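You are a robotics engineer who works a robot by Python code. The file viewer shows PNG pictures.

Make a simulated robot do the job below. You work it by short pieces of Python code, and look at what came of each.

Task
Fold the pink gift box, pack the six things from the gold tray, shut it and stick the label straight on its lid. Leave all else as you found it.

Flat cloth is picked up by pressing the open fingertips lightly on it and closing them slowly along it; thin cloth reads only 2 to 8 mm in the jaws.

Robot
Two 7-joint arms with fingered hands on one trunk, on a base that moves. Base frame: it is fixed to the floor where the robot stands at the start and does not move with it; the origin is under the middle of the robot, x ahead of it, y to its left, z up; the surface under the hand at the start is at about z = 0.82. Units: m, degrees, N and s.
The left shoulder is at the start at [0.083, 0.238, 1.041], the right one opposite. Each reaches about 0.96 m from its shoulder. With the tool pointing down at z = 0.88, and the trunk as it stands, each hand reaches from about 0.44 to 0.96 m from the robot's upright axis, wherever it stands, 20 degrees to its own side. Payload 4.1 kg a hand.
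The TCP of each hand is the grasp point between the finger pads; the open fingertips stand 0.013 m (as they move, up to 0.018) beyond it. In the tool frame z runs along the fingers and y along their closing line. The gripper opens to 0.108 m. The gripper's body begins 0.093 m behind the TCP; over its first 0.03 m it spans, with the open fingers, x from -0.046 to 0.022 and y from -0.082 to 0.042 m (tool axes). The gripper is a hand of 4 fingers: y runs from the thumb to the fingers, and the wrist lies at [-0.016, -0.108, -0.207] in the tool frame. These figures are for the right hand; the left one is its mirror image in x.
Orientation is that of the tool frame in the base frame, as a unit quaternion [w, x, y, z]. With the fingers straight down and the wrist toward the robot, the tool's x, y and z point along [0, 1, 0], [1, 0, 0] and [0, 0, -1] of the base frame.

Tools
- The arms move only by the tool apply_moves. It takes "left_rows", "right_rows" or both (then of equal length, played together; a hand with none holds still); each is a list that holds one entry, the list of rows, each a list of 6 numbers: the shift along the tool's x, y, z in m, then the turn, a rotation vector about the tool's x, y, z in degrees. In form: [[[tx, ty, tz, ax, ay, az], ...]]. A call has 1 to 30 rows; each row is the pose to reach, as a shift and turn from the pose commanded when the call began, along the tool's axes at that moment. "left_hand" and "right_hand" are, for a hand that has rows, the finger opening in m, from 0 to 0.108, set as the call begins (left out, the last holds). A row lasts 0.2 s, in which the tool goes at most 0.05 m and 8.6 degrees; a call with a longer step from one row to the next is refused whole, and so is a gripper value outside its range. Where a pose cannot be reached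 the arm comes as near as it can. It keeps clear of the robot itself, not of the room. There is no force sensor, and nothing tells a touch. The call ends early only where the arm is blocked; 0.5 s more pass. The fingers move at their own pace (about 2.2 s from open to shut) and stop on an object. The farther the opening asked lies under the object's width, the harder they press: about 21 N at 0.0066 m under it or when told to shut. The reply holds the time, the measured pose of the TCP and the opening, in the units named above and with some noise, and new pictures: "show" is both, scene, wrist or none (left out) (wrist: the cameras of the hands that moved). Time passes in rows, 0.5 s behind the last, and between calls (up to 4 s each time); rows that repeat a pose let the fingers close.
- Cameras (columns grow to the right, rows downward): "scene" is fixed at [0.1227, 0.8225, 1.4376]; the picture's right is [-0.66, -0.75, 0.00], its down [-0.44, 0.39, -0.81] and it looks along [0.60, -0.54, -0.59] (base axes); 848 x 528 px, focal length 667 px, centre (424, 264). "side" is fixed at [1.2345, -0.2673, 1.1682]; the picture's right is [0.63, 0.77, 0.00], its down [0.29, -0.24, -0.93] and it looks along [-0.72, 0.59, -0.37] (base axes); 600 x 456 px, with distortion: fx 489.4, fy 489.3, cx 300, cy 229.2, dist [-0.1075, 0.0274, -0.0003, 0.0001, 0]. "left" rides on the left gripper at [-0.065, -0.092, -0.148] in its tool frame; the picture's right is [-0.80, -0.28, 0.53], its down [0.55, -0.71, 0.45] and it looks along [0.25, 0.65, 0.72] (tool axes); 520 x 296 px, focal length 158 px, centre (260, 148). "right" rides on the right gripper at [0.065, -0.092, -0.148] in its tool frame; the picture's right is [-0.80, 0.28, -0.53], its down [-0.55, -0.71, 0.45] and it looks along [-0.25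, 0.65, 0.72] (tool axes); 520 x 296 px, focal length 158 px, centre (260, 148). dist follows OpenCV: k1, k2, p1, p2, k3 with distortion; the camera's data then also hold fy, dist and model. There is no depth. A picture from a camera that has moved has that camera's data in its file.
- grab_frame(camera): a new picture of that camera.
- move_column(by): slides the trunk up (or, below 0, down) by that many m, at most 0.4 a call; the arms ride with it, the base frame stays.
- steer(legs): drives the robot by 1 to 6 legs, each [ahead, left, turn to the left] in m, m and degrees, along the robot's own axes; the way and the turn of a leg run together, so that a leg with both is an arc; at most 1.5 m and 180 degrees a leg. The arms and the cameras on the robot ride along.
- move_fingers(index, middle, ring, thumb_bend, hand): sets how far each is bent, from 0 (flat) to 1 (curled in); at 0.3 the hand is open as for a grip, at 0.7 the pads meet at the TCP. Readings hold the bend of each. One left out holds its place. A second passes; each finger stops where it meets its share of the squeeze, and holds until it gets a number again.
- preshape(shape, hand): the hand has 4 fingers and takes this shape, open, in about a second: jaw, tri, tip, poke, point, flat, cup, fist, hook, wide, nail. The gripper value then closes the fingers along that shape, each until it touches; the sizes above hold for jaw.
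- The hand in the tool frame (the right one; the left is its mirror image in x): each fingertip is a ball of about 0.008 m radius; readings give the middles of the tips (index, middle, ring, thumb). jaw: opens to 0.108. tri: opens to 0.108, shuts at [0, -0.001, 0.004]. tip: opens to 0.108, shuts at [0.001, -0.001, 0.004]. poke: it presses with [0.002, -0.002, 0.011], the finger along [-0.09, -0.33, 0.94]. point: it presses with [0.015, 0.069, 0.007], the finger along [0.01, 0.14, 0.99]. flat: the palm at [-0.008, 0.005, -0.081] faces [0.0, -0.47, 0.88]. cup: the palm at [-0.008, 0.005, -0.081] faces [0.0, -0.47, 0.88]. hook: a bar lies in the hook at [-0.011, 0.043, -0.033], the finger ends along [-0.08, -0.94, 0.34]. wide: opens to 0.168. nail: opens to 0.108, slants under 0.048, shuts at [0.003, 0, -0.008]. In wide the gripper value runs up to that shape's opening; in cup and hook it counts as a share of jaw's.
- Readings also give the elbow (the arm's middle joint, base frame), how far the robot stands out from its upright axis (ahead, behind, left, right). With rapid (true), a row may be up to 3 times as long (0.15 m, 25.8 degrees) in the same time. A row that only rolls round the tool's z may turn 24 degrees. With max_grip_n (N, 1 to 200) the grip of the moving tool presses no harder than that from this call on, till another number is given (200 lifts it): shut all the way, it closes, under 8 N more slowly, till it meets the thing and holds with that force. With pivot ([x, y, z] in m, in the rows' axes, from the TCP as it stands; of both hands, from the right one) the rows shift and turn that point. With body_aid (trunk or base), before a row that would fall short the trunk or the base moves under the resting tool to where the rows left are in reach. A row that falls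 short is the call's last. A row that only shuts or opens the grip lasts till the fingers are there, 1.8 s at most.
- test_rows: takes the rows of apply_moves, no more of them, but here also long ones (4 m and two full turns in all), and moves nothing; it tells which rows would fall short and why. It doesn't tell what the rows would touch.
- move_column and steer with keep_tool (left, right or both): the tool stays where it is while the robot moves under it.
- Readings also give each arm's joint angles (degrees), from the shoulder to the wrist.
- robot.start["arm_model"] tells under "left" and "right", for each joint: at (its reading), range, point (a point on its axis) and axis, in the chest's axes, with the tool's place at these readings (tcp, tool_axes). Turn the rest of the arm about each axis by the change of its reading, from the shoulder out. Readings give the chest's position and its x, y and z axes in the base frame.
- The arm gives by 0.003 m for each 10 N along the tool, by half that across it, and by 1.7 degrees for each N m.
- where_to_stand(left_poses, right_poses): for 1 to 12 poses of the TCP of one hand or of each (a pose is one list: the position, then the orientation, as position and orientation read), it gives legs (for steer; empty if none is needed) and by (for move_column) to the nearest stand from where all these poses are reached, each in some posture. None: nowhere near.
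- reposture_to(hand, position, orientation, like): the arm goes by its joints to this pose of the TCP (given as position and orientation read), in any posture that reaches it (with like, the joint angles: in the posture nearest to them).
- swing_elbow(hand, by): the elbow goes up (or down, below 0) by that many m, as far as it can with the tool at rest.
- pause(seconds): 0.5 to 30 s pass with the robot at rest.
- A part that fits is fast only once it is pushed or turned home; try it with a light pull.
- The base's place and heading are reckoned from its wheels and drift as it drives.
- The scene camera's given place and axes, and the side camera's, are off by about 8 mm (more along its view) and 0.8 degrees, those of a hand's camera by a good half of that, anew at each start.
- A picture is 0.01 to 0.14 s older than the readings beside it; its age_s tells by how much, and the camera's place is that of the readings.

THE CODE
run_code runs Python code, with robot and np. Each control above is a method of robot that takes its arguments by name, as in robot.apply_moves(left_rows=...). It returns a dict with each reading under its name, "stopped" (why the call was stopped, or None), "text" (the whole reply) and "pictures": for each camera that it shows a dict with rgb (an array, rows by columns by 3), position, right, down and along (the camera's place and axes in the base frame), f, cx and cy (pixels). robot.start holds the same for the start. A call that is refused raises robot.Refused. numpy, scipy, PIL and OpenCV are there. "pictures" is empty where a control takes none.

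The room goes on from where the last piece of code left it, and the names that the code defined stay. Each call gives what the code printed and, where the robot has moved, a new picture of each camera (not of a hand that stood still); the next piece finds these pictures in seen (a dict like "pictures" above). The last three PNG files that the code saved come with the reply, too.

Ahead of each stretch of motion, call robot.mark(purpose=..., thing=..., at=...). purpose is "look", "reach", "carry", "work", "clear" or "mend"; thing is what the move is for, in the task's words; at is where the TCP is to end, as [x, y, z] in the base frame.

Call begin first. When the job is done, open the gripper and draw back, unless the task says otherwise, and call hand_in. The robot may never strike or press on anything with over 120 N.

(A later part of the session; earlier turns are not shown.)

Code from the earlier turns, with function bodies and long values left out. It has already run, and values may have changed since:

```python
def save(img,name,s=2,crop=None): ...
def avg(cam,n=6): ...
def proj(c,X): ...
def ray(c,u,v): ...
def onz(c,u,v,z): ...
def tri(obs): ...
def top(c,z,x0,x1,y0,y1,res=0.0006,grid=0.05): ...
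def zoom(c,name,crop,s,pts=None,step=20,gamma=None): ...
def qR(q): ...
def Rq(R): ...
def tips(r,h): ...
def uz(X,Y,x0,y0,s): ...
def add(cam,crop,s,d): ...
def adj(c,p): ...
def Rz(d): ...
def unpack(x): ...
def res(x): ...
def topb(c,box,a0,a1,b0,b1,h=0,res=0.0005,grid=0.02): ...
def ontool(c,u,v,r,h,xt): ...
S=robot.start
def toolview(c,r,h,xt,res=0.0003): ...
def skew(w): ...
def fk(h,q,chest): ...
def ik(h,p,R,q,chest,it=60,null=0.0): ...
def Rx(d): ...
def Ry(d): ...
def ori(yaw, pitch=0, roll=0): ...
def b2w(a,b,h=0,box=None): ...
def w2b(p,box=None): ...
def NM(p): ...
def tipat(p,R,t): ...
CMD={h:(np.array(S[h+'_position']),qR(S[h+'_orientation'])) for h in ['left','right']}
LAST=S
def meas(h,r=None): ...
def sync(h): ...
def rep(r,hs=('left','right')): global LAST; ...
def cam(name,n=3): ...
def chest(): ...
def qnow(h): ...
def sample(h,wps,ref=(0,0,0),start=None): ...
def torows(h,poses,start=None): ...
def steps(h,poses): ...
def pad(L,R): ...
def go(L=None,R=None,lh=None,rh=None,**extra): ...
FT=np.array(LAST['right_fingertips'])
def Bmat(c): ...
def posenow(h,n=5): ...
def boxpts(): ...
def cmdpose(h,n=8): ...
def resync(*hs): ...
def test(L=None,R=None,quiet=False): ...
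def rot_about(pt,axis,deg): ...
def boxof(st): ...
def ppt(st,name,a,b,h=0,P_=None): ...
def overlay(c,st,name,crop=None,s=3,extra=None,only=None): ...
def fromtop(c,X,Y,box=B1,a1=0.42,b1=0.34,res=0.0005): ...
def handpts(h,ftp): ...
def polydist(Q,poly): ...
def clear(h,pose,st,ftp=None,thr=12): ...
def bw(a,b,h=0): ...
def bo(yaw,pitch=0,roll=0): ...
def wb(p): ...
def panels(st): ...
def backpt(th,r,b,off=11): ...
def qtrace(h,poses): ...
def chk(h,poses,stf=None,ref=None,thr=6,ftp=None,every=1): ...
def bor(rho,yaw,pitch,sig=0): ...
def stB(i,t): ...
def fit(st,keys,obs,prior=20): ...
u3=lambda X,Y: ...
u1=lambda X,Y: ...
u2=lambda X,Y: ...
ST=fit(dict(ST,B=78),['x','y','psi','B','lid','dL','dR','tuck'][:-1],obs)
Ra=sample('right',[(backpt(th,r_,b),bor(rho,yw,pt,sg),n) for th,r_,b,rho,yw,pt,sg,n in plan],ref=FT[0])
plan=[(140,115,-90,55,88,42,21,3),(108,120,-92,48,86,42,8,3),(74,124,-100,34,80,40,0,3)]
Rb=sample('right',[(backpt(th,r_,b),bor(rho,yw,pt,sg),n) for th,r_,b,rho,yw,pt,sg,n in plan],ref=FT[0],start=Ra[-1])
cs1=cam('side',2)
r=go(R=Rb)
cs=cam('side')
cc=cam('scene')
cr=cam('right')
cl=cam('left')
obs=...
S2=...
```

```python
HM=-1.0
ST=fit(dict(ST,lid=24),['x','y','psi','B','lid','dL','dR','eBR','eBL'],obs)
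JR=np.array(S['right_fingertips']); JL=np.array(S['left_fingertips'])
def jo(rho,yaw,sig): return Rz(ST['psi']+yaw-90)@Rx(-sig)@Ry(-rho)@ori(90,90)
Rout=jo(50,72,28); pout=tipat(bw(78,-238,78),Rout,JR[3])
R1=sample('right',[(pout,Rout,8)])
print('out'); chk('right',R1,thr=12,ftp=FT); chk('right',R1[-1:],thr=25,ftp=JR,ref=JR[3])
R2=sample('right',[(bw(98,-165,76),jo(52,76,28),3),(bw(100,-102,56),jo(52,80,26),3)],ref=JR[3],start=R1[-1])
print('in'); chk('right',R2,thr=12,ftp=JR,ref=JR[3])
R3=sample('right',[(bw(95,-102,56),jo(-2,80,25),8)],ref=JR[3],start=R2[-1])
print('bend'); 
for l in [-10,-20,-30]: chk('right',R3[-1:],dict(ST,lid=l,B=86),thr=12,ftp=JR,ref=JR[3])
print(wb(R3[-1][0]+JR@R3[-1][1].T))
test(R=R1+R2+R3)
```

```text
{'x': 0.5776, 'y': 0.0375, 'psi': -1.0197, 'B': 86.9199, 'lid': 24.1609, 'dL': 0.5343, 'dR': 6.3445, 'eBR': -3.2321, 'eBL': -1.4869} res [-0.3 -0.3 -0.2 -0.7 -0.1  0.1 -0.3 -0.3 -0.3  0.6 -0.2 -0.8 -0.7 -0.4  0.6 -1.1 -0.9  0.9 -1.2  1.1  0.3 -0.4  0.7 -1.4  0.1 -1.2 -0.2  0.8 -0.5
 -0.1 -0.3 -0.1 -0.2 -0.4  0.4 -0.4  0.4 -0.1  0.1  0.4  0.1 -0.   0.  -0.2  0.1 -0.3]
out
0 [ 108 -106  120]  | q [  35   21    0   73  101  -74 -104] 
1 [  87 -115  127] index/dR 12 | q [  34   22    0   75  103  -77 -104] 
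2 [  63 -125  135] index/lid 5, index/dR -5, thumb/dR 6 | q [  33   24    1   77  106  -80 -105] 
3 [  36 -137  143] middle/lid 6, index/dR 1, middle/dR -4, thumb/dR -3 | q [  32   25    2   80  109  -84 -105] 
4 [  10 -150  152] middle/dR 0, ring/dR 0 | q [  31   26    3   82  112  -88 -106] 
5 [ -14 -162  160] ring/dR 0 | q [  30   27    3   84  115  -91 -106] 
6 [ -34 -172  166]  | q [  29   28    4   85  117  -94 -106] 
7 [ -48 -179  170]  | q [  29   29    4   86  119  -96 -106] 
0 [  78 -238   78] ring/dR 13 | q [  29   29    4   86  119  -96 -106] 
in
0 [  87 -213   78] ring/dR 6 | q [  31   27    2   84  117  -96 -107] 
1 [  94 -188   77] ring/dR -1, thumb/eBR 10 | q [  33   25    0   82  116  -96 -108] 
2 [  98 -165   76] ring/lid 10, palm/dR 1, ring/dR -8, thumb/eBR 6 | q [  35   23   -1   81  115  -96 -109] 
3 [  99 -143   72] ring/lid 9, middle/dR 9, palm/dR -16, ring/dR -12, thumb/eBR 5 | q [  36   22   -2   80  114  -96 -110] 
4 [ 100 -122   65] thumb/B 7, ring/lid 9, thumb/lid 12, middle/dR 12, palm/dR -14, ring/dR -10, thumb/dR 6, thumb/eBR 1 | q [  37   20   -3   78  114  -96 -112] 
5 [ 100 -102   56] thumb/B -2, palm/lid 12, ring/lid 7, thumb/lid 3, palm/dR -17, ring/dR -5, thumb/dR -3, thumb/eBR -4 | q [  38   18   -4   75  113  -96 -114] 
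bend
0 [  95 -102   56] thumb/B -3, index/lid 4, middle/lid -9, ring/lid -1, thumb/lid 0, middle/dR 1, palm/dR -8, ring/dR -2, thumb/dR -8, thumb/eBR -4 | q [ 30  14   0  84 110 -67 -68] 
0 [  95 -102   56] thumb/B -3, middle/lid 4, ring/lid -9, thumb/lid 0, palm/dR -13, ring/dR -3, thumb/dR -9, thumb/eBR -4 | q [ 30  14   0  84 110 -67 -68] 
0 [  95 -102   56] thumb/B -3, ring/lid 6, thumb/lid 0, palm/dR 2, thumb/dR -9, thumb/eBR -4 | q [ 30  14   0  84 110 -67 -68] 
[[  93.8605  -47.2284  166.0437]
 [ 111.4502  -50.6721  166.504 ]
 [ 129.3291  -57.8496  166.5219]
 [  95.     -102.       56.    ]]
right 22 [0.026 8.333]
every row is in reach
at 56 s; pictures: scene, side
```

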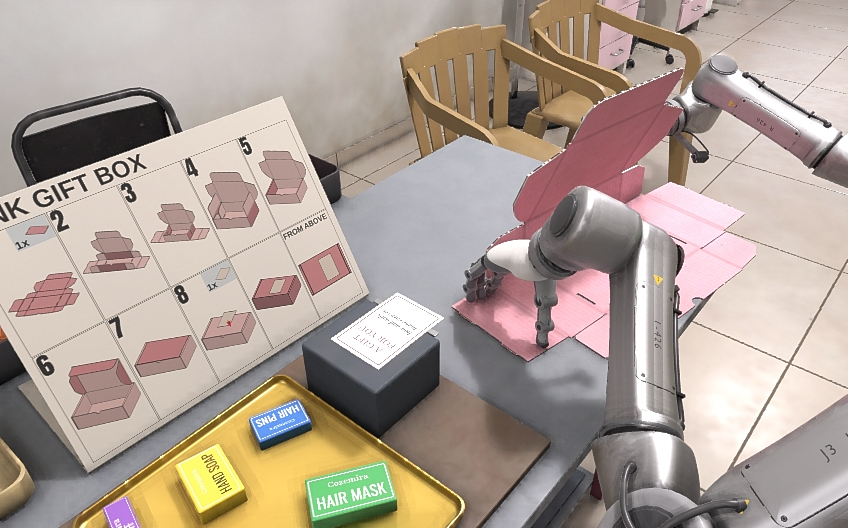

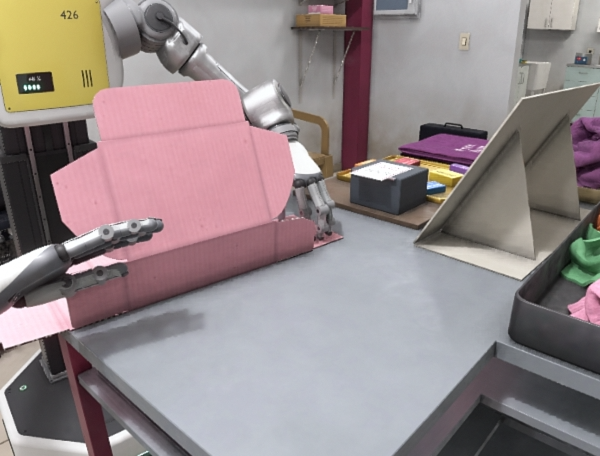

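```python
Rout=jo(54,72,24); pout=tipat(bw(84,-240,80),Rout,JR[3])
Rm=bor(40,76,58,8); pm=tipat(bw(75,-195,135),Rm,FT[0])
R1=sample('right',[(pm,Rm,5),(pout,Rout,5)])
print('out'); chk('right',R1,thr=12,ftp=FT); chk('right',R1[-1:],thr=25,ftp=JR,ref=JR[3])
R2=sample('right',[(bw(100,-180,78),jo(56,78,22),3),(bw(100,-122,63),jo(54,82,20),3)],ref=JR[3],start=R1[-1])
print('in'); chk('right',R2,thr=12,ftp=JR,ref=JR[3])
R3=sample('right',[(bw(96,-120,61),jo(2,82,12),8)],ref=JR[3],start=R2[-1])
print('bend'); 
def stLid(i,t):
    ps=R3[i]; rt=wb(ps[0]+ps[1]@JR[2]); d=rt[[0,2]]-[84,72]; return dict(ST,B=86,lid=min(24,np.degrees(np.arctan2(d[1],d[0])-np.arcsin(9/np.linalg.norm(d)))-86),dR=0)
chk('right',R3,stLid,thr=8,ftp=JR,ref=JR[3]); print([round(stLid(i,0)['lid']) for i in range(8)])
print(wb(R3[-1][0]+JR@R3[-1][1].T))
test(R=R1+R2+R3)
```

```text
out
0 [ 118 -128  118]  | q [  36   22    2   68  103  -76 -108] 
1 [ 110 -152  121]  | q [  37   23    4   65  106  -80 -112] 
2 [ 100 -172  126]  | q [  37   25    6   63  109  -83 -115] 
3 [  88 -187  130]  | q [  37   25    7   62  111  -87 -118] 
4 [  75 -195  135]  | q [  36   25    8   62  113  -89 -119] 
5 [  58 -198  139]  | q [  36   26    8   62  114  -92 -119] 
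6 [  36 -200  144] middle/dR 8 | q [  36   27    7   65  115  -95 -119] 
7 [  10 -200  150] middle/dR 10 | q [  34   27    7   70  117  -97 -117] 
8 [ -19 -197  157]  | q [  32   28    6   76  118  -98 -115] 
9 [ -50 -189  164]  | q [  30   28    5   83  120  -99 -113] 
0 [  84 -240   80] ring/dR 16 | q [  30   28    5   83  120  -98 -113] 
in
0 [  92 -220   80]  | q [  32   27    4   80  120 -100 -115] 
1 [  97 -200   79] ring/dR 9 | q [  34   25    2   77  119 -101 -116] 
2 [ 100 -180   78] ring/dR 8, thumb/eBR 11 | q [  36   24    1   75  119 -102 -118] 
3 [ 100 -160   75] ring/dR 2, thumb/eBR 7 | q [  37   22    0   74  119 -102 -119] 
4 [ 100 -141   70] palm/dR -3, ring/dR -3, thumb/eBR 3 | q [  37   21   -1   72  118 -102 -119] 
5 [ 100 -122   63] thumb/B 8, palm/dR -10, ring/dR -6, thumb/dR 10, thumb/eBR -2 | q [  38   19   -1   70  118 -102 -121] 
bend
0 [ 100 -122   63] thumb/B 6, palm/dR -8, ring/dR -2, thumb/dR 7, thumb/eBR -2 | q [  38   18   -1   70  119 -101 -117] 
1 [  99 -122   63] thumb/B 6, ring/lid 2, palm/dR -16, ring/dR -12, thumb/dR 7, thumb/eBR -2 | q [  37   18    0   69  121  -99 -113] 
2 [  99 -121   62] thumb/B 6, ring/lid -2, palm/dR -15, ring/dR -12, thumb/dR 7, thumb/eBR -3 | q [  37   18    1   69  123  -96 -108] 
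3 [  98 -121   62] thumb/B 5, ring/lid -1, palm/dR -12, ring/dR -8, thumb/dR 6, thumb/eBR -3 | q [  36   17    2   69  124  -92 -102] 
4 [  97 -121   62] thumb/B 4, ring/lid 0, palm/dR -7, ring/dR -4, thumb/dR 5, thumb/eBR -3 | q [ 34  17   3  69 126 -88 -96] 
5 [  97 -120   61] thumb/B 4, ring/lid 0, palm/dR -3, ring/dR -2, thumb/dR 5, thumb/eBR -3 | q [ 33  16   3  70 127 -83 -91] 
6 [  96 -120   61] thumb/B 3, ring/lid 0, palm/dR 1, ring/dR 1, thumb/dR 4, thumb/eBR -4 | q [ 32  16   3  71 127 -79 -86] 
7 [  96 -120   61] thumb/B 3, ring/lid 0, palm/dR 3, ring/dR 1, thumb/dR 4, thumb/eBR -4 | q [ 31  16   3  72 127 -76 -83] 
[24, 24, 19, 10, 1, -7, -13, -17]
[[  80.8501  -90.208   179.2953]
 [  98.5101  -92.8638  180.8901]
 [ 116.7494  -99.0545  181.3062]
 [  96.     -120.       61.    ]]
right 24 [0.032 8.111]
every row is in reach
at 56 s; pictures: scene, side
```

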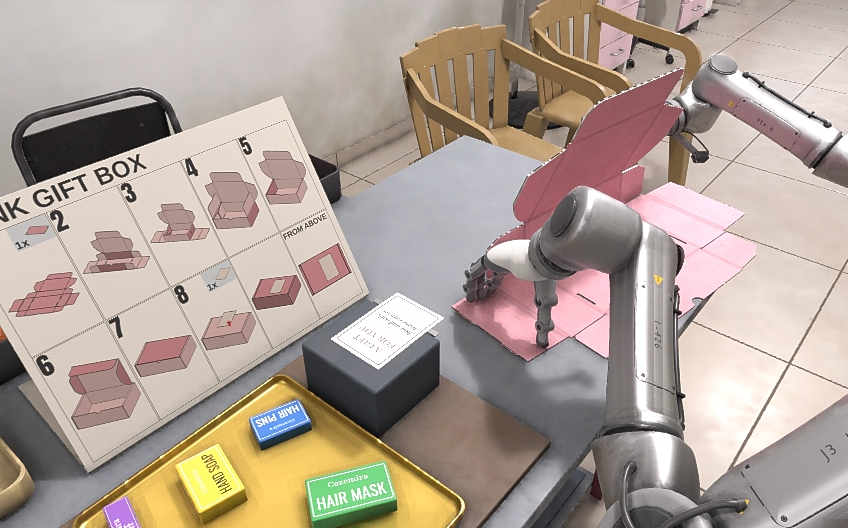

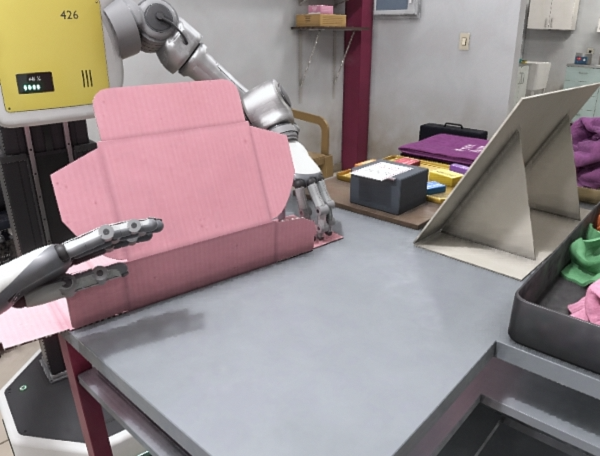

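```python
R2=sample('right',[(bw(100,-190,79),jo(56,78,22),3),(bw(100,-153,66),jo(52,82,20),2)],ref=JR[3],start=R1[-1])
R3=sample('right',[(bw(98,-143,63),jo(27,82,16),4),(bw(95,-119,61),jo(0,82,12),4)],ref=JR[3],start=R2[-1])
chk('right',R2[-2:],thr=8,ftp=JR,ref=JR[3]); chk('right',R3,stLid,thr=5,ftp=JR,ref=JR[3]); print([round(stLid(i,0)['lid']) for i in range(8)])
assert test(R=R1+R2+R3)
robot.mark(purpose='mend',thing='pink gift box',at=R3[-1][0].tolist())
r=go(R=R1)
r=robot.preshape(shape='jaw',hand='right'); rep(r,['right'])
r=go(R=R2+R3); print(wb(tips(r,'right')))
cs=cam('side'); cc=cam('scene'); cr=cam('right'); cl=cam('left')
S2=dict(ST,B=86,lid=-18,dR=0)
overlay(cs,S2,'a.png',(0,40,400,400),3); overlay(cc,S2,'b.png',(430,20,780,380),3)
```

```text
0 [ 100 -172   75] ring/dR 4, thumb/eBR 8 | q [  37   23    1   73  120 -103 -118] 
1 [ 100 -153   66] ring/dR -1, thumb/eBR 1 | q [  38   21    0   70  120 -104 -119] 
0 [ 100 -152   65] ring/dR -2, thumb/eBR -1 | q [  37   20    2   69  121 -102 -114] 
1 [  99 -149   64] ring/lid 0, ring/dR -8, thumb/eBR -1 | q [  37   20    2   69  123  -99 -110] 
2 [  99 -146   64] ring/lid 0, ring/dR -6, thumb/eBR -2 | q [  36   19    3   69  124  -96 -105] 
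3 [  98 -143   63] ring/lid 0, ring/dR -3, thumb/eBR -3 | q [  35   18    3   69  125  -92 -101] 
4 [  97 -139   62] ring/lid 0, ring/dR -1, thumb/eBR -3 | q [ 34  18   4  70 126 -88 -96] 
5 [  97 -133   62] ring/lid 0, ring/dR 0, thumb/eBR -3 | q [ 33  17   4  70 127 -84 -91] 
6 [  96 -126   61] thumb/B 5, ring/lid 0, ring/dR 1, thumb/eBR -4 | q [ 32  16   4  72 127 -80 -86] 
7 [  95 -119   61] thumb/B 2, ring/lid 0, palm/dR 3, ring/dR 1, thumb/dR 3, thumb/eBR -4 | q [ 31  16   3  73 127 -75 -81] 
[24, 22, 15, 8, 1, -6, -12, -19]
right 23 [0.032 6.822]
every row is in reach
t 59.0 stopped None chest [0.0031, 0.0007, 1.1872]
  right p [ 0.6134 -0.1746  0.9318] err mm [2.8 2.2 0.1] deg [0.3 0.2 0.1] w 0.0 flat [0.0, 0.0, 0.0, 0.3] q [29.8, 26.8, 6.5, 83.8, 119.0, -99.2, -111.5] elb [0.2926, -0.3931, 0.9143]
t 59.9 stopped None chest [0.0033, 0.0006, 1.1872]
  right p [ 0.6135 -0.1746  0.9318] err mm [2.9 2.2 0.1] deg [ 0.2  0.1 -0. ] w 0.1058 jaw [0.3, 0.29, 0.25, 0.3] q [29.8, 26.9, 6.5, 83.8, 119.0, -99.2, -111.5] elb [0.2926, -0.3931, 0.9143]
t 63.3 stopped None chest [0.0035, -0.0005, 1.1856]
  right p [ 0.6665 -0.0747  0.9433] err mm [ 1.  -3.1 -0.8] deg [-0.4 -0.3  0.3] w 0.1065 jaw [0.3, 0.3, 0.3, 0.18] q [30.8, 17.1, 1.7, 73.7, 128.7, -73.9, -82.0] elb [0.3014, -0.3317, 0.891]
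[[  84.1086  -92.5652  179.2816]
 [ 102.9774  -94.872   178.125 ]
 [ 119.5895 -101.7784  180.4786]
 [  97.5584 -124.4766   57.1437]]
at 64 s; pictures: scene, right, side, a.png, b.png
```

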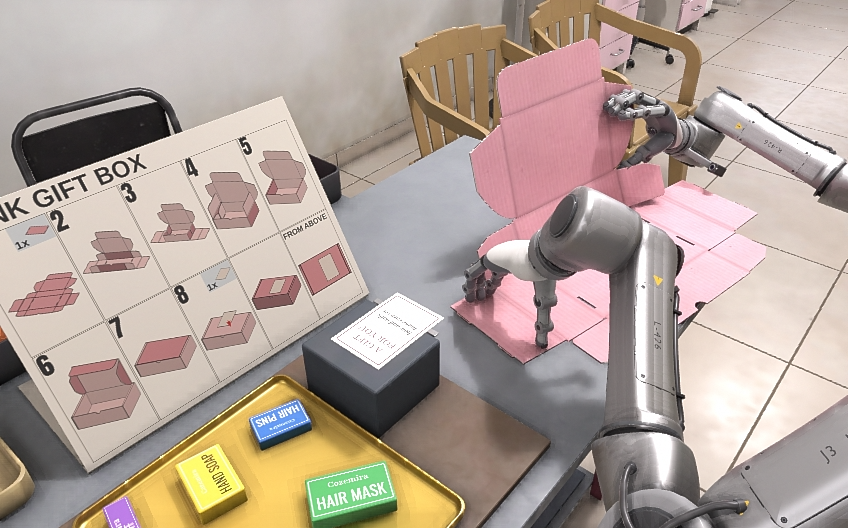

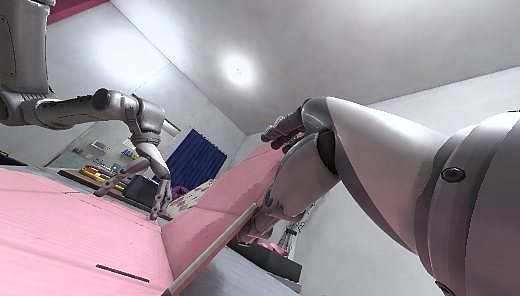

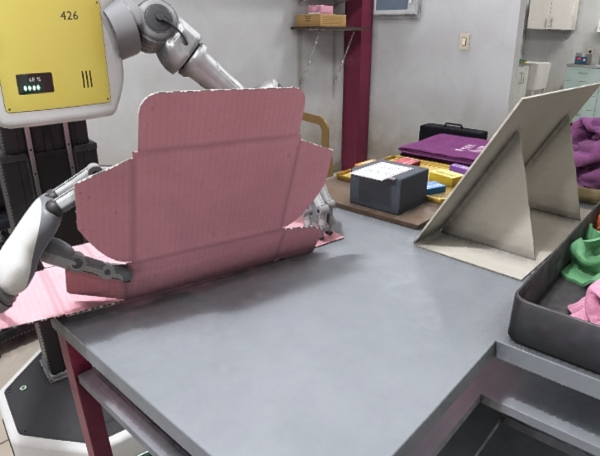

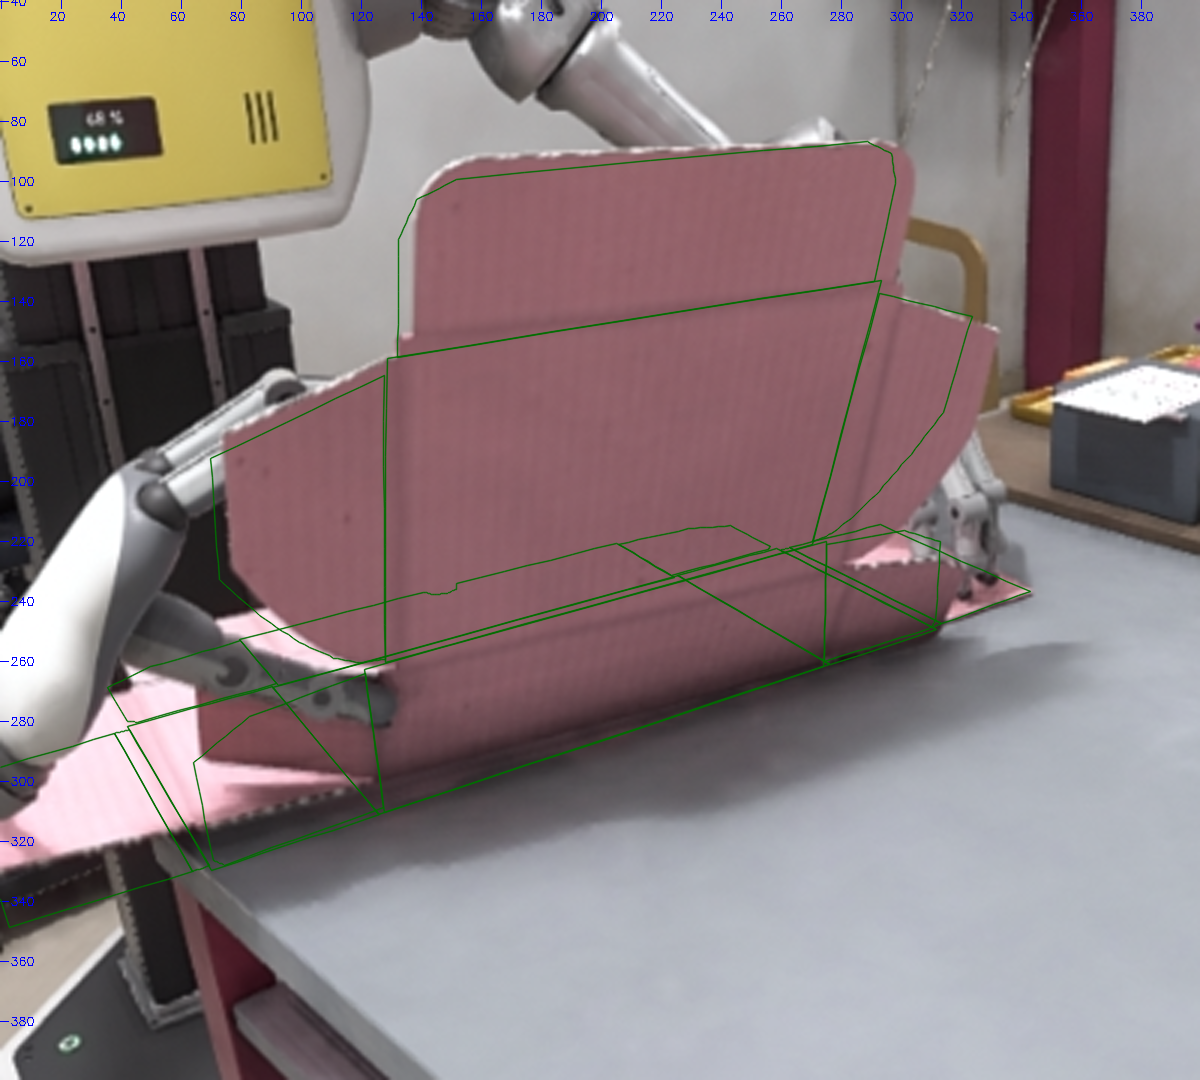

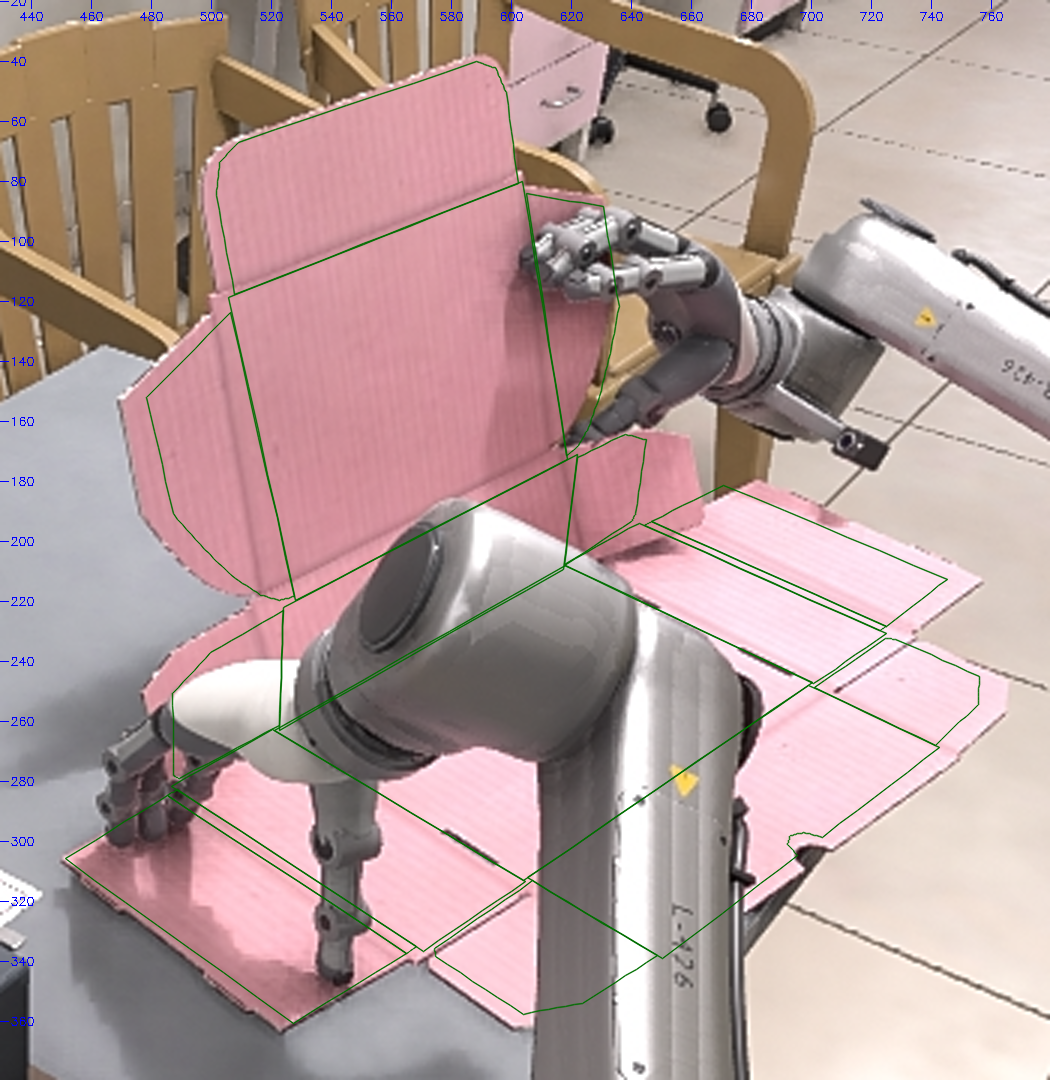

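```python
u1=lambda X,Y:uz(X,Y,0,40,3); u2=lambda X,Y:uz(X,Y,430,20,3)
obs=[(cs,'lid',307,-112,u1(401,335),-3),(cs,'dL',276.7,175.6,u1(999,332),-3),(cs,'dR',276.7,-175.6,u1(224,437),-3),(cs,'dR',220,-176,u1(230,562),-3),(cs,'iL',73,274,u1(1030,590)),(cs,'eBR',86,-195,u1(197,755),-3),(cs,'B',152,-112,u1(394,667),-3),(cs,'B',152,116,u1(846,566),-3),
(cc,'lid',307,112,u2(211,297)),(cc,'lid',307,-112,u2(520,172)),(cc,'dL',276.7,175.6,u2(120,405)),(cc,'dL',220,176,u2(143,515)),(cc,'eBR',134,-195,u2(690,437)),(cc,'eBL',134,195,u2(143,695)),(cc,'B',153,112,u2(257,595)),(cc,'iL',73,274,u2(60,860)),(cc,'iL',-73.5,274,u2(282,1030)),(cc,'iR',73,-274,u2(757,481)),(cc,'iR',-73.5,-274,u2(983,580)),(cc,'base',-25.9,116.7,u2(443,830)),(cc,'base',-58.4,116.7,u2(497,862)),(cc,'base',-58.4,-116.7,u2(792,674)),(cc,'base',-25.9,-116.7,u2(740,649)),(cc,'base',-81,-121,u2(835,691)),(cc,'eFR',-134,-195,u2(1007,680))]
S2=fit(dict(ST,B=70,lid=0,eBR=30),['x','y','psi','z','rx','ry','B','lid','dL','dR','eBR','h1L'],obs)
for ab in [(-79,-123),(79,-123)]: print(ab,NM(b2w(*ab,0,boxof(S2))))
print(w2b(tips(LAST,'right'),boxof(S2)),LAST['right_fingertips'])
```

```text
{'x': 0.5672, 'y': 0.0426, 'psi': -3.3559, 'z': 4.3388, 'rx': -2.0793, 'ry': 0.103, 'B': 66.3726, 'lid': 6.7975, 'dL': -0.1271, 'dR': 0.495, 'eBR': 27.2153, 'h1L': 2.187} res [ 0.1  0.8  0.1 -0.2 -0.4 -1.   0.3  1.   0.8  0.2  0.5  0.4  1.6  0.5  0.9  0.1 -0.3  0.2  0.6 -0.1  0.2 -1.1 -0.2  0.3  0.6 -0.3  1.  -0.4  1.6
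  0.2  0.5 -0.3 -0.4  0.1  0.1 -0.8  0.3 -0.7  0.3  0.3 -0.2  1.   0.   0.1 -0.3 -0.5 -0.  -0.2  0.6  0.2]
(-79, -123) [ 37.8412 112.1581]
(79, -123) [191.972   77.4065]
[[  98.5801  -93.4906  179.2816]
 [ 117.5273  -95.0263  178.125 ]
 [ 134.4071 -101.2498  180.4786]
 [ 113.3196 -124.8272   57.1437]] [[0.0087, 0.0617, 0.0039], [-0.0103, 0.0605, 0.0044], [-0.0277, 0.0617, -0.0006], [-0.0081, -0.0641, 0.0009]]
at 64 s; pictures: none, as the robot has not moved
```

```python
ST=dict(S2,z=0,rx=0,ry=0,h1L=0)
JR=np.array(LAST['right_fingertips']); JR[3]=[-0.007,-0.061,0.002]
R1=sample('right',[(bw(118,-150,60),jo(22,80,16),3),(bw(112,-182,52),jo(42,76,24),4)],ref=JR[3])
chk('right',R1,dict(ST,B=82,lid=18,eBR=10),thr=10,ftp=JR,ref=JR[3])
assert test(R=R1)
robot.mark(purpose='clear',thing='pink gift box',at=R1[-1][0].tolist())
r=go(R=R1); print(wb(tips(r,'right')))
cs=cam('side'); cc=cam('scene'); cr=cam('right'); cl=cam('left')
S2=dict(ST,B=82,lid=18,eBR=12)
overlay(cs,S2,'a.png',(0,40,400,400),3); overlay(cc,S2,'b.png',(430,20,780,380),3)
```

```text
0 [ 114 -130   61] index/lid 4, index/dR -7, palm/dR -3 | q [ 31  18   2  73 128 -78 -87] 
1 [ 117 -141   60] index/lid -7, index/dR -10, middle/dR 5, palm/dR 5 | q [ 32  18   2  73 127 -81 -92] 
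2 [ 118 -150   60] index/lid -1, middle/lid 0, index/dR 0, middle/dR -9 | q [ 32  19   3  74 126 -84 -97] 
3 [ 118 -159   59] index/lid 8, middle/lid -8, ring/lid 8, index/dR 8, middle/dR -9, ring/dR 4 | q [  32   21    2   75  124  -86 -100] 
4 [ 117 -167   57] middle/lid 1, ring/lid 2, middle/dR 0, ring/dR -7 | q [  32   22    1   76  123  -87 -102] 
5 [ 115 -175   55] ring/lid 4, ring/dR -4 | q [  31   23    1   78  121  -89 -105] 
6 [ 112 -182   52] ring/dR 8 | q [  31   24    0   80  119  -90 -107] 
right 7 [0.011 7.243]
every row is in reach
t 65.6 stopped None chest [0.0032, 0.0, 1.1856]
  right p [ 0.6303 -0.1172  0.9129] err mm [ 1.5  0.7 -0.4] deg [-0.  -0.3 -0.2] w 0.1044 jaw [0.3, 0.3, 0.3, 0.31] q [30.6, 23.4, 1.0, 80.8, 118.7, -90.0, -107.0] elb [0.3019, -0.3718, 0.9027]
[[  30.7882 -124.8729  124.2796]
 [  46.4974 -123.4109  134.9459]
 [  58.3259 -125.8548  148.4854]
 [ 112.944  -181.2911   51.7556]]
at 67 s; pictures: scene, right, side, a.png, b.png
```

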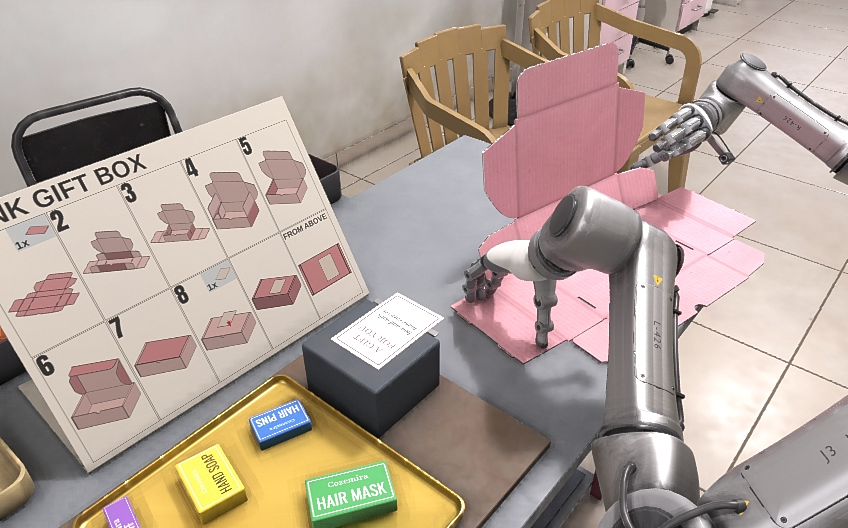

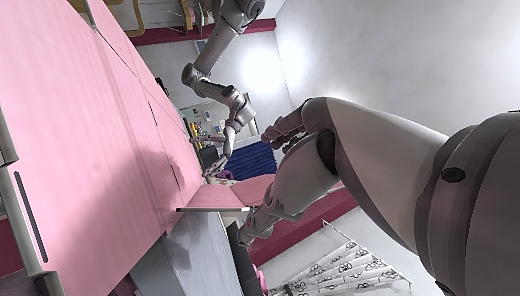

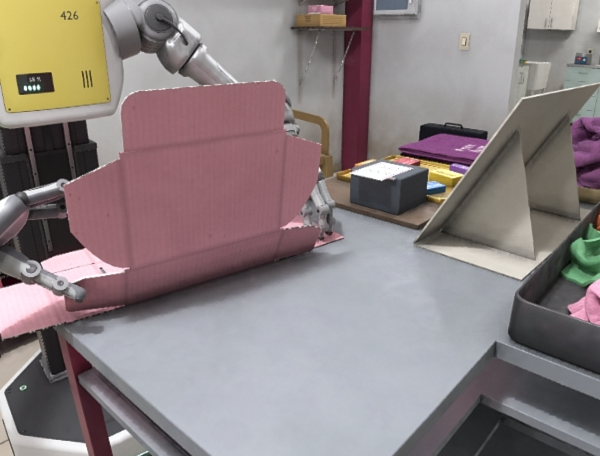

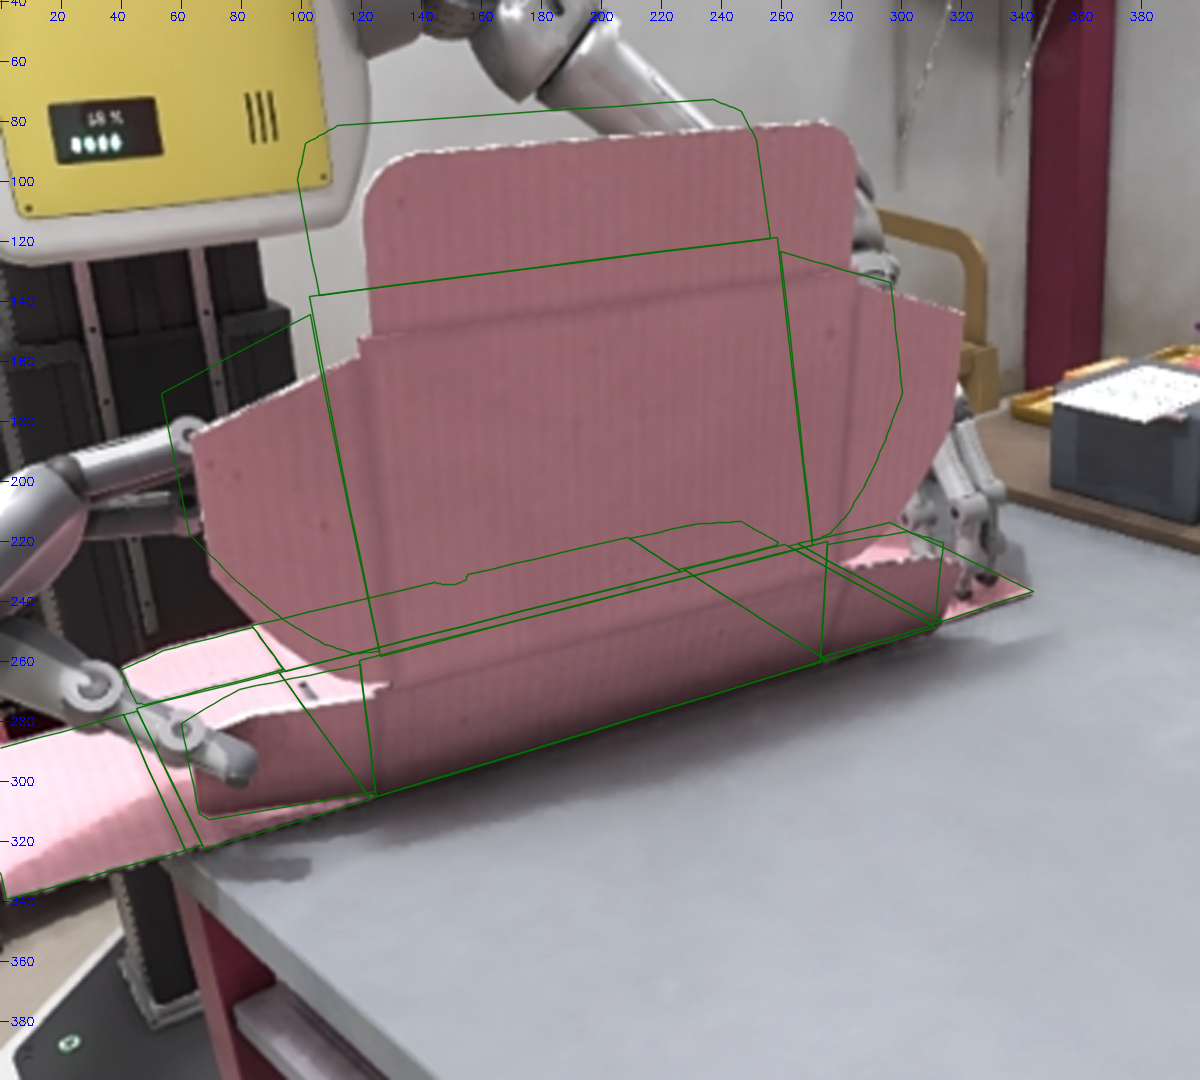

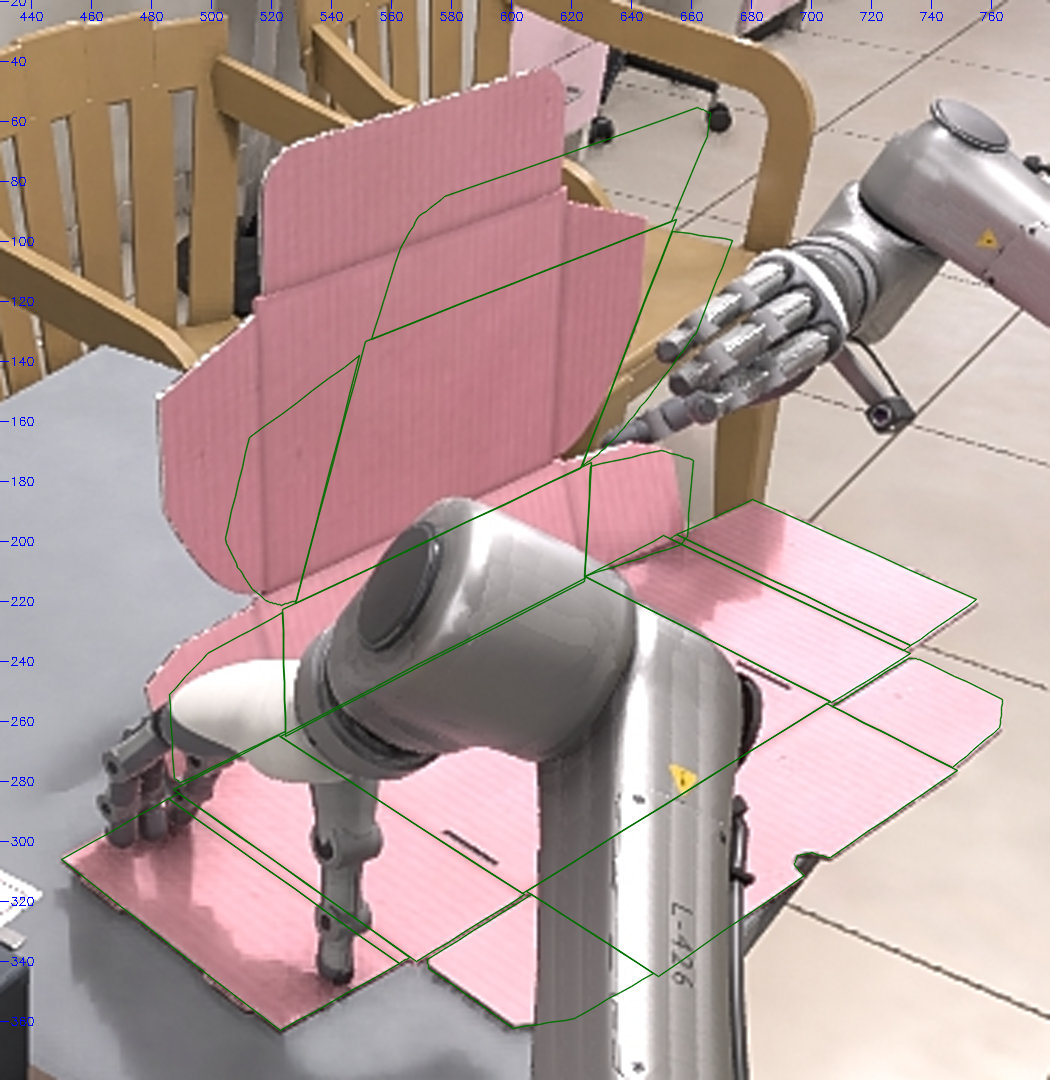

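```python
obs=[(cs,'lid',307,-112,u1(360,339),-3),(cs,'dL',276.7,175.6,u1(964,316),-3),(cs,'dR',276.7,-175.6,u1(192,438),-3),(cs,'iL',73,274,u1(1030,590)),(cs,'eBR',86,-195,u1(198,808),-3),(cs,'B',152,-112,u1(390,686),-3),(cs,'B',152,116,u1(843,565),-3),
(cc,'lid',307,112,u2(256,298)),(cc,'lid',307,-112,u2(566,186)),(cc,'dL',276.7,175.6,u2(160,402)),(cc,'dR',276.7,-175.6,u2(647,219)),(cc,'eBR',134,-195,u2(673,452)),(cc,'eBL',134,195,u2(146,690)),(cc,'B',153,112,u2(262,595)),(cc,'iL',73,274,u2(60,860)),(cc,'iL',-73.5,274,u2(281,1030)),(cc,'iR',73,-274,u2(753,499)),(cc,'iR',-73.5,-274,u2(976,599)),(cc,'base',-25.9,116.7,u2(443,830)),(cc,'base',-58.4,116.7,u2(497,862)),(cc,'base',-58.4,-116.7,u2(790,687)),(cc,'base',-25.9,-116.7,u2(738,662)),(cc,'eFR',-134,-195,u2(1002,699))]
ST=fit(dict(ST,B=70,lid=12,eBR=15),['x','y','psi','B','lid','dL','dR','eBR','eBL'],obs)
def between(pl,pr,fl=None,fr=None):
    _,A,ra=handpts('left',fl if fl is not None else LAST['left_fingertips']); _,B,rb=handpts('right',fr if fr is not None else LAST['right_fingertips'])
    A=pl[0]+A@pl[1].T;B=pr[0]+B@pr[1].T
    return round((np.linalg.norm(A[:,None]-B[None],axis=2)*1000-ra[:,None]-rb[None]).min())
def elbows(h,poses):
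    Q=qtrace(h,poses); E=np.array([fk(h,q[:7],chest())[2][3] for q in Q]); return np.c_[E,[NM(e)[0] for e in E],Q[:,3]]
pl=bw(14,66,0); pl[2]=0.8300; p0=CMD['left'][0]
Lp=sample('left',[(p0+[-0.003,-0.003,0.022],CMD['left'][1],2),(pl+[-0.002,0.01,0.022],bo(-76,1),9),(pl,bo(-78,1),3)])
chk('left',Lp,dict(ST,B=80),thr=10,every=2); print(elbows('left',Lp)[::3])
def earpt(side,wall,e,r,h,off=10):
    # side +1 left, wall +1 back ; point outside the ear's outer face
    t=np.radians(e); return bw(wall*(80-r*np.sin(t)+off*np.cos(t)),side*(120+r*np.cos(t)+off*np.sin(t)),h)
plan=[(10,56,34,40,76,30,3),(55,52,28,40,76,36,4),(100,52,25,38,70,40,4),(150,52,24,30,58,42,4)]
Rp=sample('right',[(earpt(-1,1,e,r_,h_),jo(rho,yw,sg),n) for e,r_,h_,rho,yw,sg,n in plan],ref=JR[3])
def stE(key,side,wall):
    def f(i,t):
        d=np.array([80-wall*t[0],side*t[1]-120]); e=np.degrees(np.arctan2(d[0],d[1])+np.arcsin(min(1,10/np.linalg.norm(d))))
        return dict(ST,**{key:max(e,ST[key]),('B' if wall>0 else 'F'):85})
    return f
chk('right',Rp,stE('eBR',-1,1),thr=10,ref=JR[3]); print([between(Lp[-1],p) for p in Rp])
test(Lp,Rp)
```

```text
{'x': 0.5669, 'y': 0.0423, 'psi': -3.3932, 'B': 66.1078, 'lid': 15.4789, 'dL': 0.3899, 'dR': 5.284, 'eBR': 14.3156, 'eBL': -3.2694} res [ 0.4 -0.6 -0.  -1.1 -0.4 -0.3  0.7  0.2 -0.2  0.3  1.6  0.6  0.5  0.8  0.1  0.3 -0.3  0.1 -0.2 -0.9 -0.1 -0.9  0.5 -0.9  0.2 -1.   1.2 -0.3  0.6
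 -0.3 -0.   0.2  0.1  0.   0.6  0.3  0.4  0.4 -0.   1.1 -0.3  0.3 -0.5 -0.3  0.4 -0. ]
0 [ 55 212  18] index/iL 9, middle/iL 8, thumb/iL 9 | q [ 19  45 -31 125  24 -82  46] 
2 [ 53 195  26]  | q [ 20  47 -30 126  30 -79  40] 
4 [ 49 148  26]  | q [ 23  49 -33 125  41 -72  27] 
6 [41 92 26] ring/B 8, ring/eBL 8 | q [ 29  49 -37 122  52 -68  13] 
8 [31 43 26]  | q [ 36  47 -41 117  64 -66  -3] 
10 [17 15 26]  | q [ 42  46 -43 111  77 -68 -21] 
12 [18  7 14] index/table 9, middle/table 8, thumb/table 8, index/base 5, middle/base 4, ring/base 10, thumb/base 5, thumb/oL 5 | q [ 42  44 -44 110  77 -67 -23] 
13 [18  5  4] index/table -1, middle/table -2, ring/table 4, thumb/table -2, index/base -4, middle/base -6, ring/base 0, thumb/base -5, thumb/oL -5 | q [ 42  44 -45 109  77 -67 -24] 
[[   0.2155    0.4906    0.9337 -132.2308  125.232 ]
 [   0.2249    0.5059    0.9556 -120.4306  125.3854]
 [   0.2664    0.4984    0.9776  -80.7553  121.788 ]
 [   0.318     0.4734    1.0005  -33.8424  114.5479]
 [   0.3353    0.4576    1.0033  -19.4153  109.7531]]
0 [ 101 -181   44] ring/dR 7 | q [  29   24    0   83  118  -89 -105] 
1 [  90 -179   38] thumb/eBR 5 | q [  27   24   -1   86  116  -87 -103] 
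2 [  80 -177   34] thumb/eBR -4 | q [  26   24   -2   89  115  -86 -100] 
3 [  70 -174   32] thumb/eBR -6 | q [ 25  25  -3  92 114 -85 -98] 
4 [  59 -169   30] thumb/eBR -2 | q [ 24  25  -4  95 113 -83 -97] 
5 [  50 -164   29] thumb/eBR -1 | q [ 23  25  -5  98 111 -82 -95] 
6 [  43 -158   28] thumb/eBR -1 | q [ 23  25  -6 100 110 -81 -93] 
7 [  38 -150   27] thumb/eBR 0 | q [ 22  25  -7 103 107 -79 -90] 
8 [  33 -141   26] thumb/eBR 0 | q [ 21  24  -9 105 104 -76 -87] 
9 [  29 -131   25] thumb/eBR 0 | q [ 20  23 -10 107 101 -73 -84] 
10 [  27 -121   25] thumb/eBR 1 | q [ 20  23 -12 109  98 -71 -82] 
11 [  28 -111   25] thumb/eBR 1 | q [ 19  21 -13 111  93 -67 -77] 
12 [  31 -101   24] thumb/eBR 1 | q [ 19  20 -14 112  87 -63 -72] 
13 [ 37 -91  24] thumb/eBR 1 | q [ 18  18 -16 113  81 -60 -68] 
14 [ 45 -80  24] thumb/eBR 2 | q [ 19  16 -17 112  75 -57 -63] 
[125, 119, 114, 109, 105, 101, 96, 86, 74, 61, 49, 35, 21, 6, -4]
left 15 [0.022 8.306]
right 15 [0.017 4.595]
every row is in reach
at 67 s; pictures: scene, side
```

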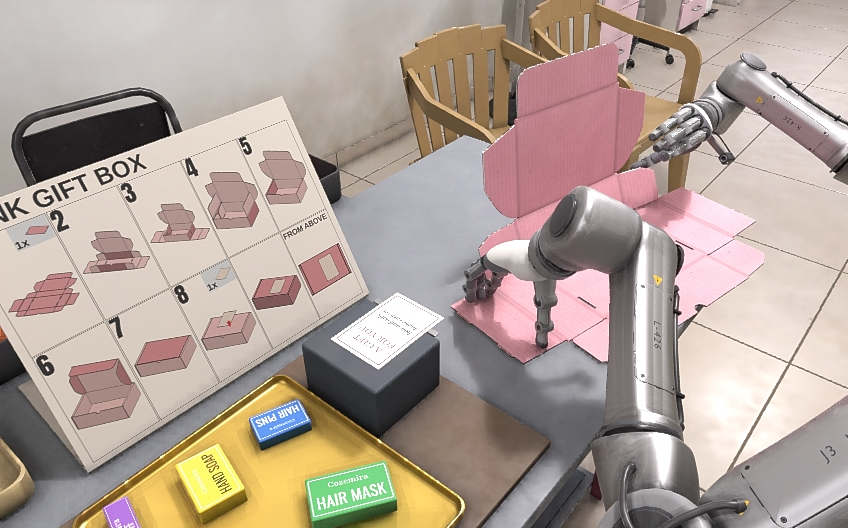

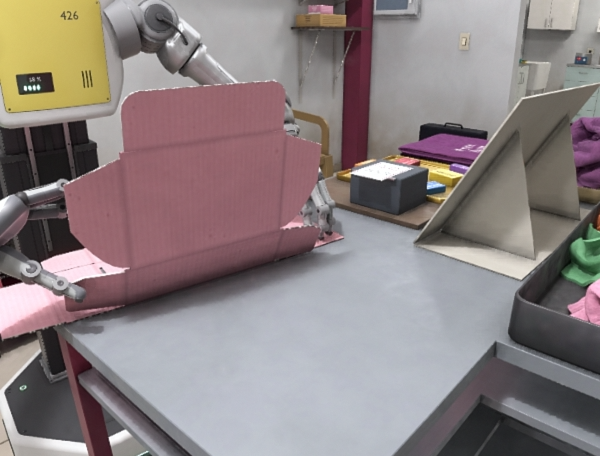

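```python
def jaw(h,w):
    s_=w/0.108; bz=0.005*4*s_*(1-s_)*0.8; y=0.008+0.0535*s_
    f=np.array([[0.009,y,0.004+bz],[-0.01,y,0.004+bz],[-0.028,y,bz],[0.001-0.008*s_,-y,0.0025+bz]])
    if h=='left': f[:,0]*=-1
    return f
pl=bw(12,88,0); pl[2]=0.8300
Lp=sample('left',[(p0+[-0.005,-0.003,0.022],CMD['left'][1],2),(pl+[-0.006,0.01,0.022],bo(-76,0),9),(pl,bo(-78,0),3)])
J5=jaw('right',0.056)
R0=sample('right',[(bw(112,-182,46),jo(42,76,28),8)],ref=J5[3])
Rp=sample('right',[(earpt(-1,1,e,r_,h_),jo(rho,yw,sg),n) for e,r_,h_,rho,yw,sg,n in plan],ref=J5[3],start=R0[-1])
chk('right',R0,dict(ST,B=66),thr=10,ref=J5[3],ftp=J5,every=4)
chk('right',Rp,stE('eBR',-1,1),thr=10,ref=J5[3],ftp=J5); print([between(Lp[-1],p,fr=J5) for p in Rp])
test(Lp,R0+Rp)
```

```text
0 [  97 -168   63] thumb/eBR -7 | q [  31   23    1   80  119  -90 -107] 
4 [ 106 -177   53] thumb/eBR 6 | q [  32   24    0   76  117  -92 -108] 
7 [ 112 -182   46]  | q [  33   25    0   74  117  -92 -108] 
0 [ 101 -181   41] middle/dR 2, ring/dR -10 | q [  31   25   -1   77  116  -91 -107] 
1 [  90 -179   37] ring/dR -3 | q [  30   25   -1   80  116  -90 -105] 
2 [  80 -177   34] ring/dR 6, thumb/eBR 1 | q [  28   25   -1   83  116  -89 -104] 
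3 [  70 -174   32] thumb/eBR -1 | q [  27   25   -2   86  115  -87 -102] 
4 [  59 -169   30] thumb/eBR -1 | q [  25   25   -3   90  113  -86 -100] 
5 [  50 -164   29] thumb/eBR -1 | q [ 24  25  -4  92 112 -85 -98] 
6 [  43 -158   28] thumb/eBR 0 | q [ 24  26  -5  95 111 -84 -96] 
7 [  38 -150   27] thumb/eBR 0 | q [ 23  25  -6  98 109 -81 -93] 
8 [  33 -141   26] thumb/eBR 0 | q [ 22  25  -7 101 106 -78 -91] 
9 [  29 -131   25] thumb/eBR 0 | q [ 21  24  -8 103 103 -76 -88] 
10 [  27 -121   25] thumb/eBR 1 | q [ 20  24 -10 105 100 -73 -85] 
11 [  28 -111   25] thumb/eBR 1 | q [ 19  22 -11 108  96 -69 -81] 
12 [  31 -101   24] thumb/eBR 1 | q [ 18  21 -12 109  91 -65 -76] 
13 [ 37 -91  24] thumb/eBR 1 | q [ 18  19 -13 110  85 -61 -71] 
14 [ 45 -80  24] thumb/eBR 1 | q [ 18  17 -15 111  79 -58 -66] 
[156, 153, 149, 144, 138, 132, 125, 117, 106, 96, 84, 72, 60, 48, 33]
left 23 [0.019 8.307]
right 23 [0.015 4.595]
every row is in reach
at 67 s; pictures: scene, side
```

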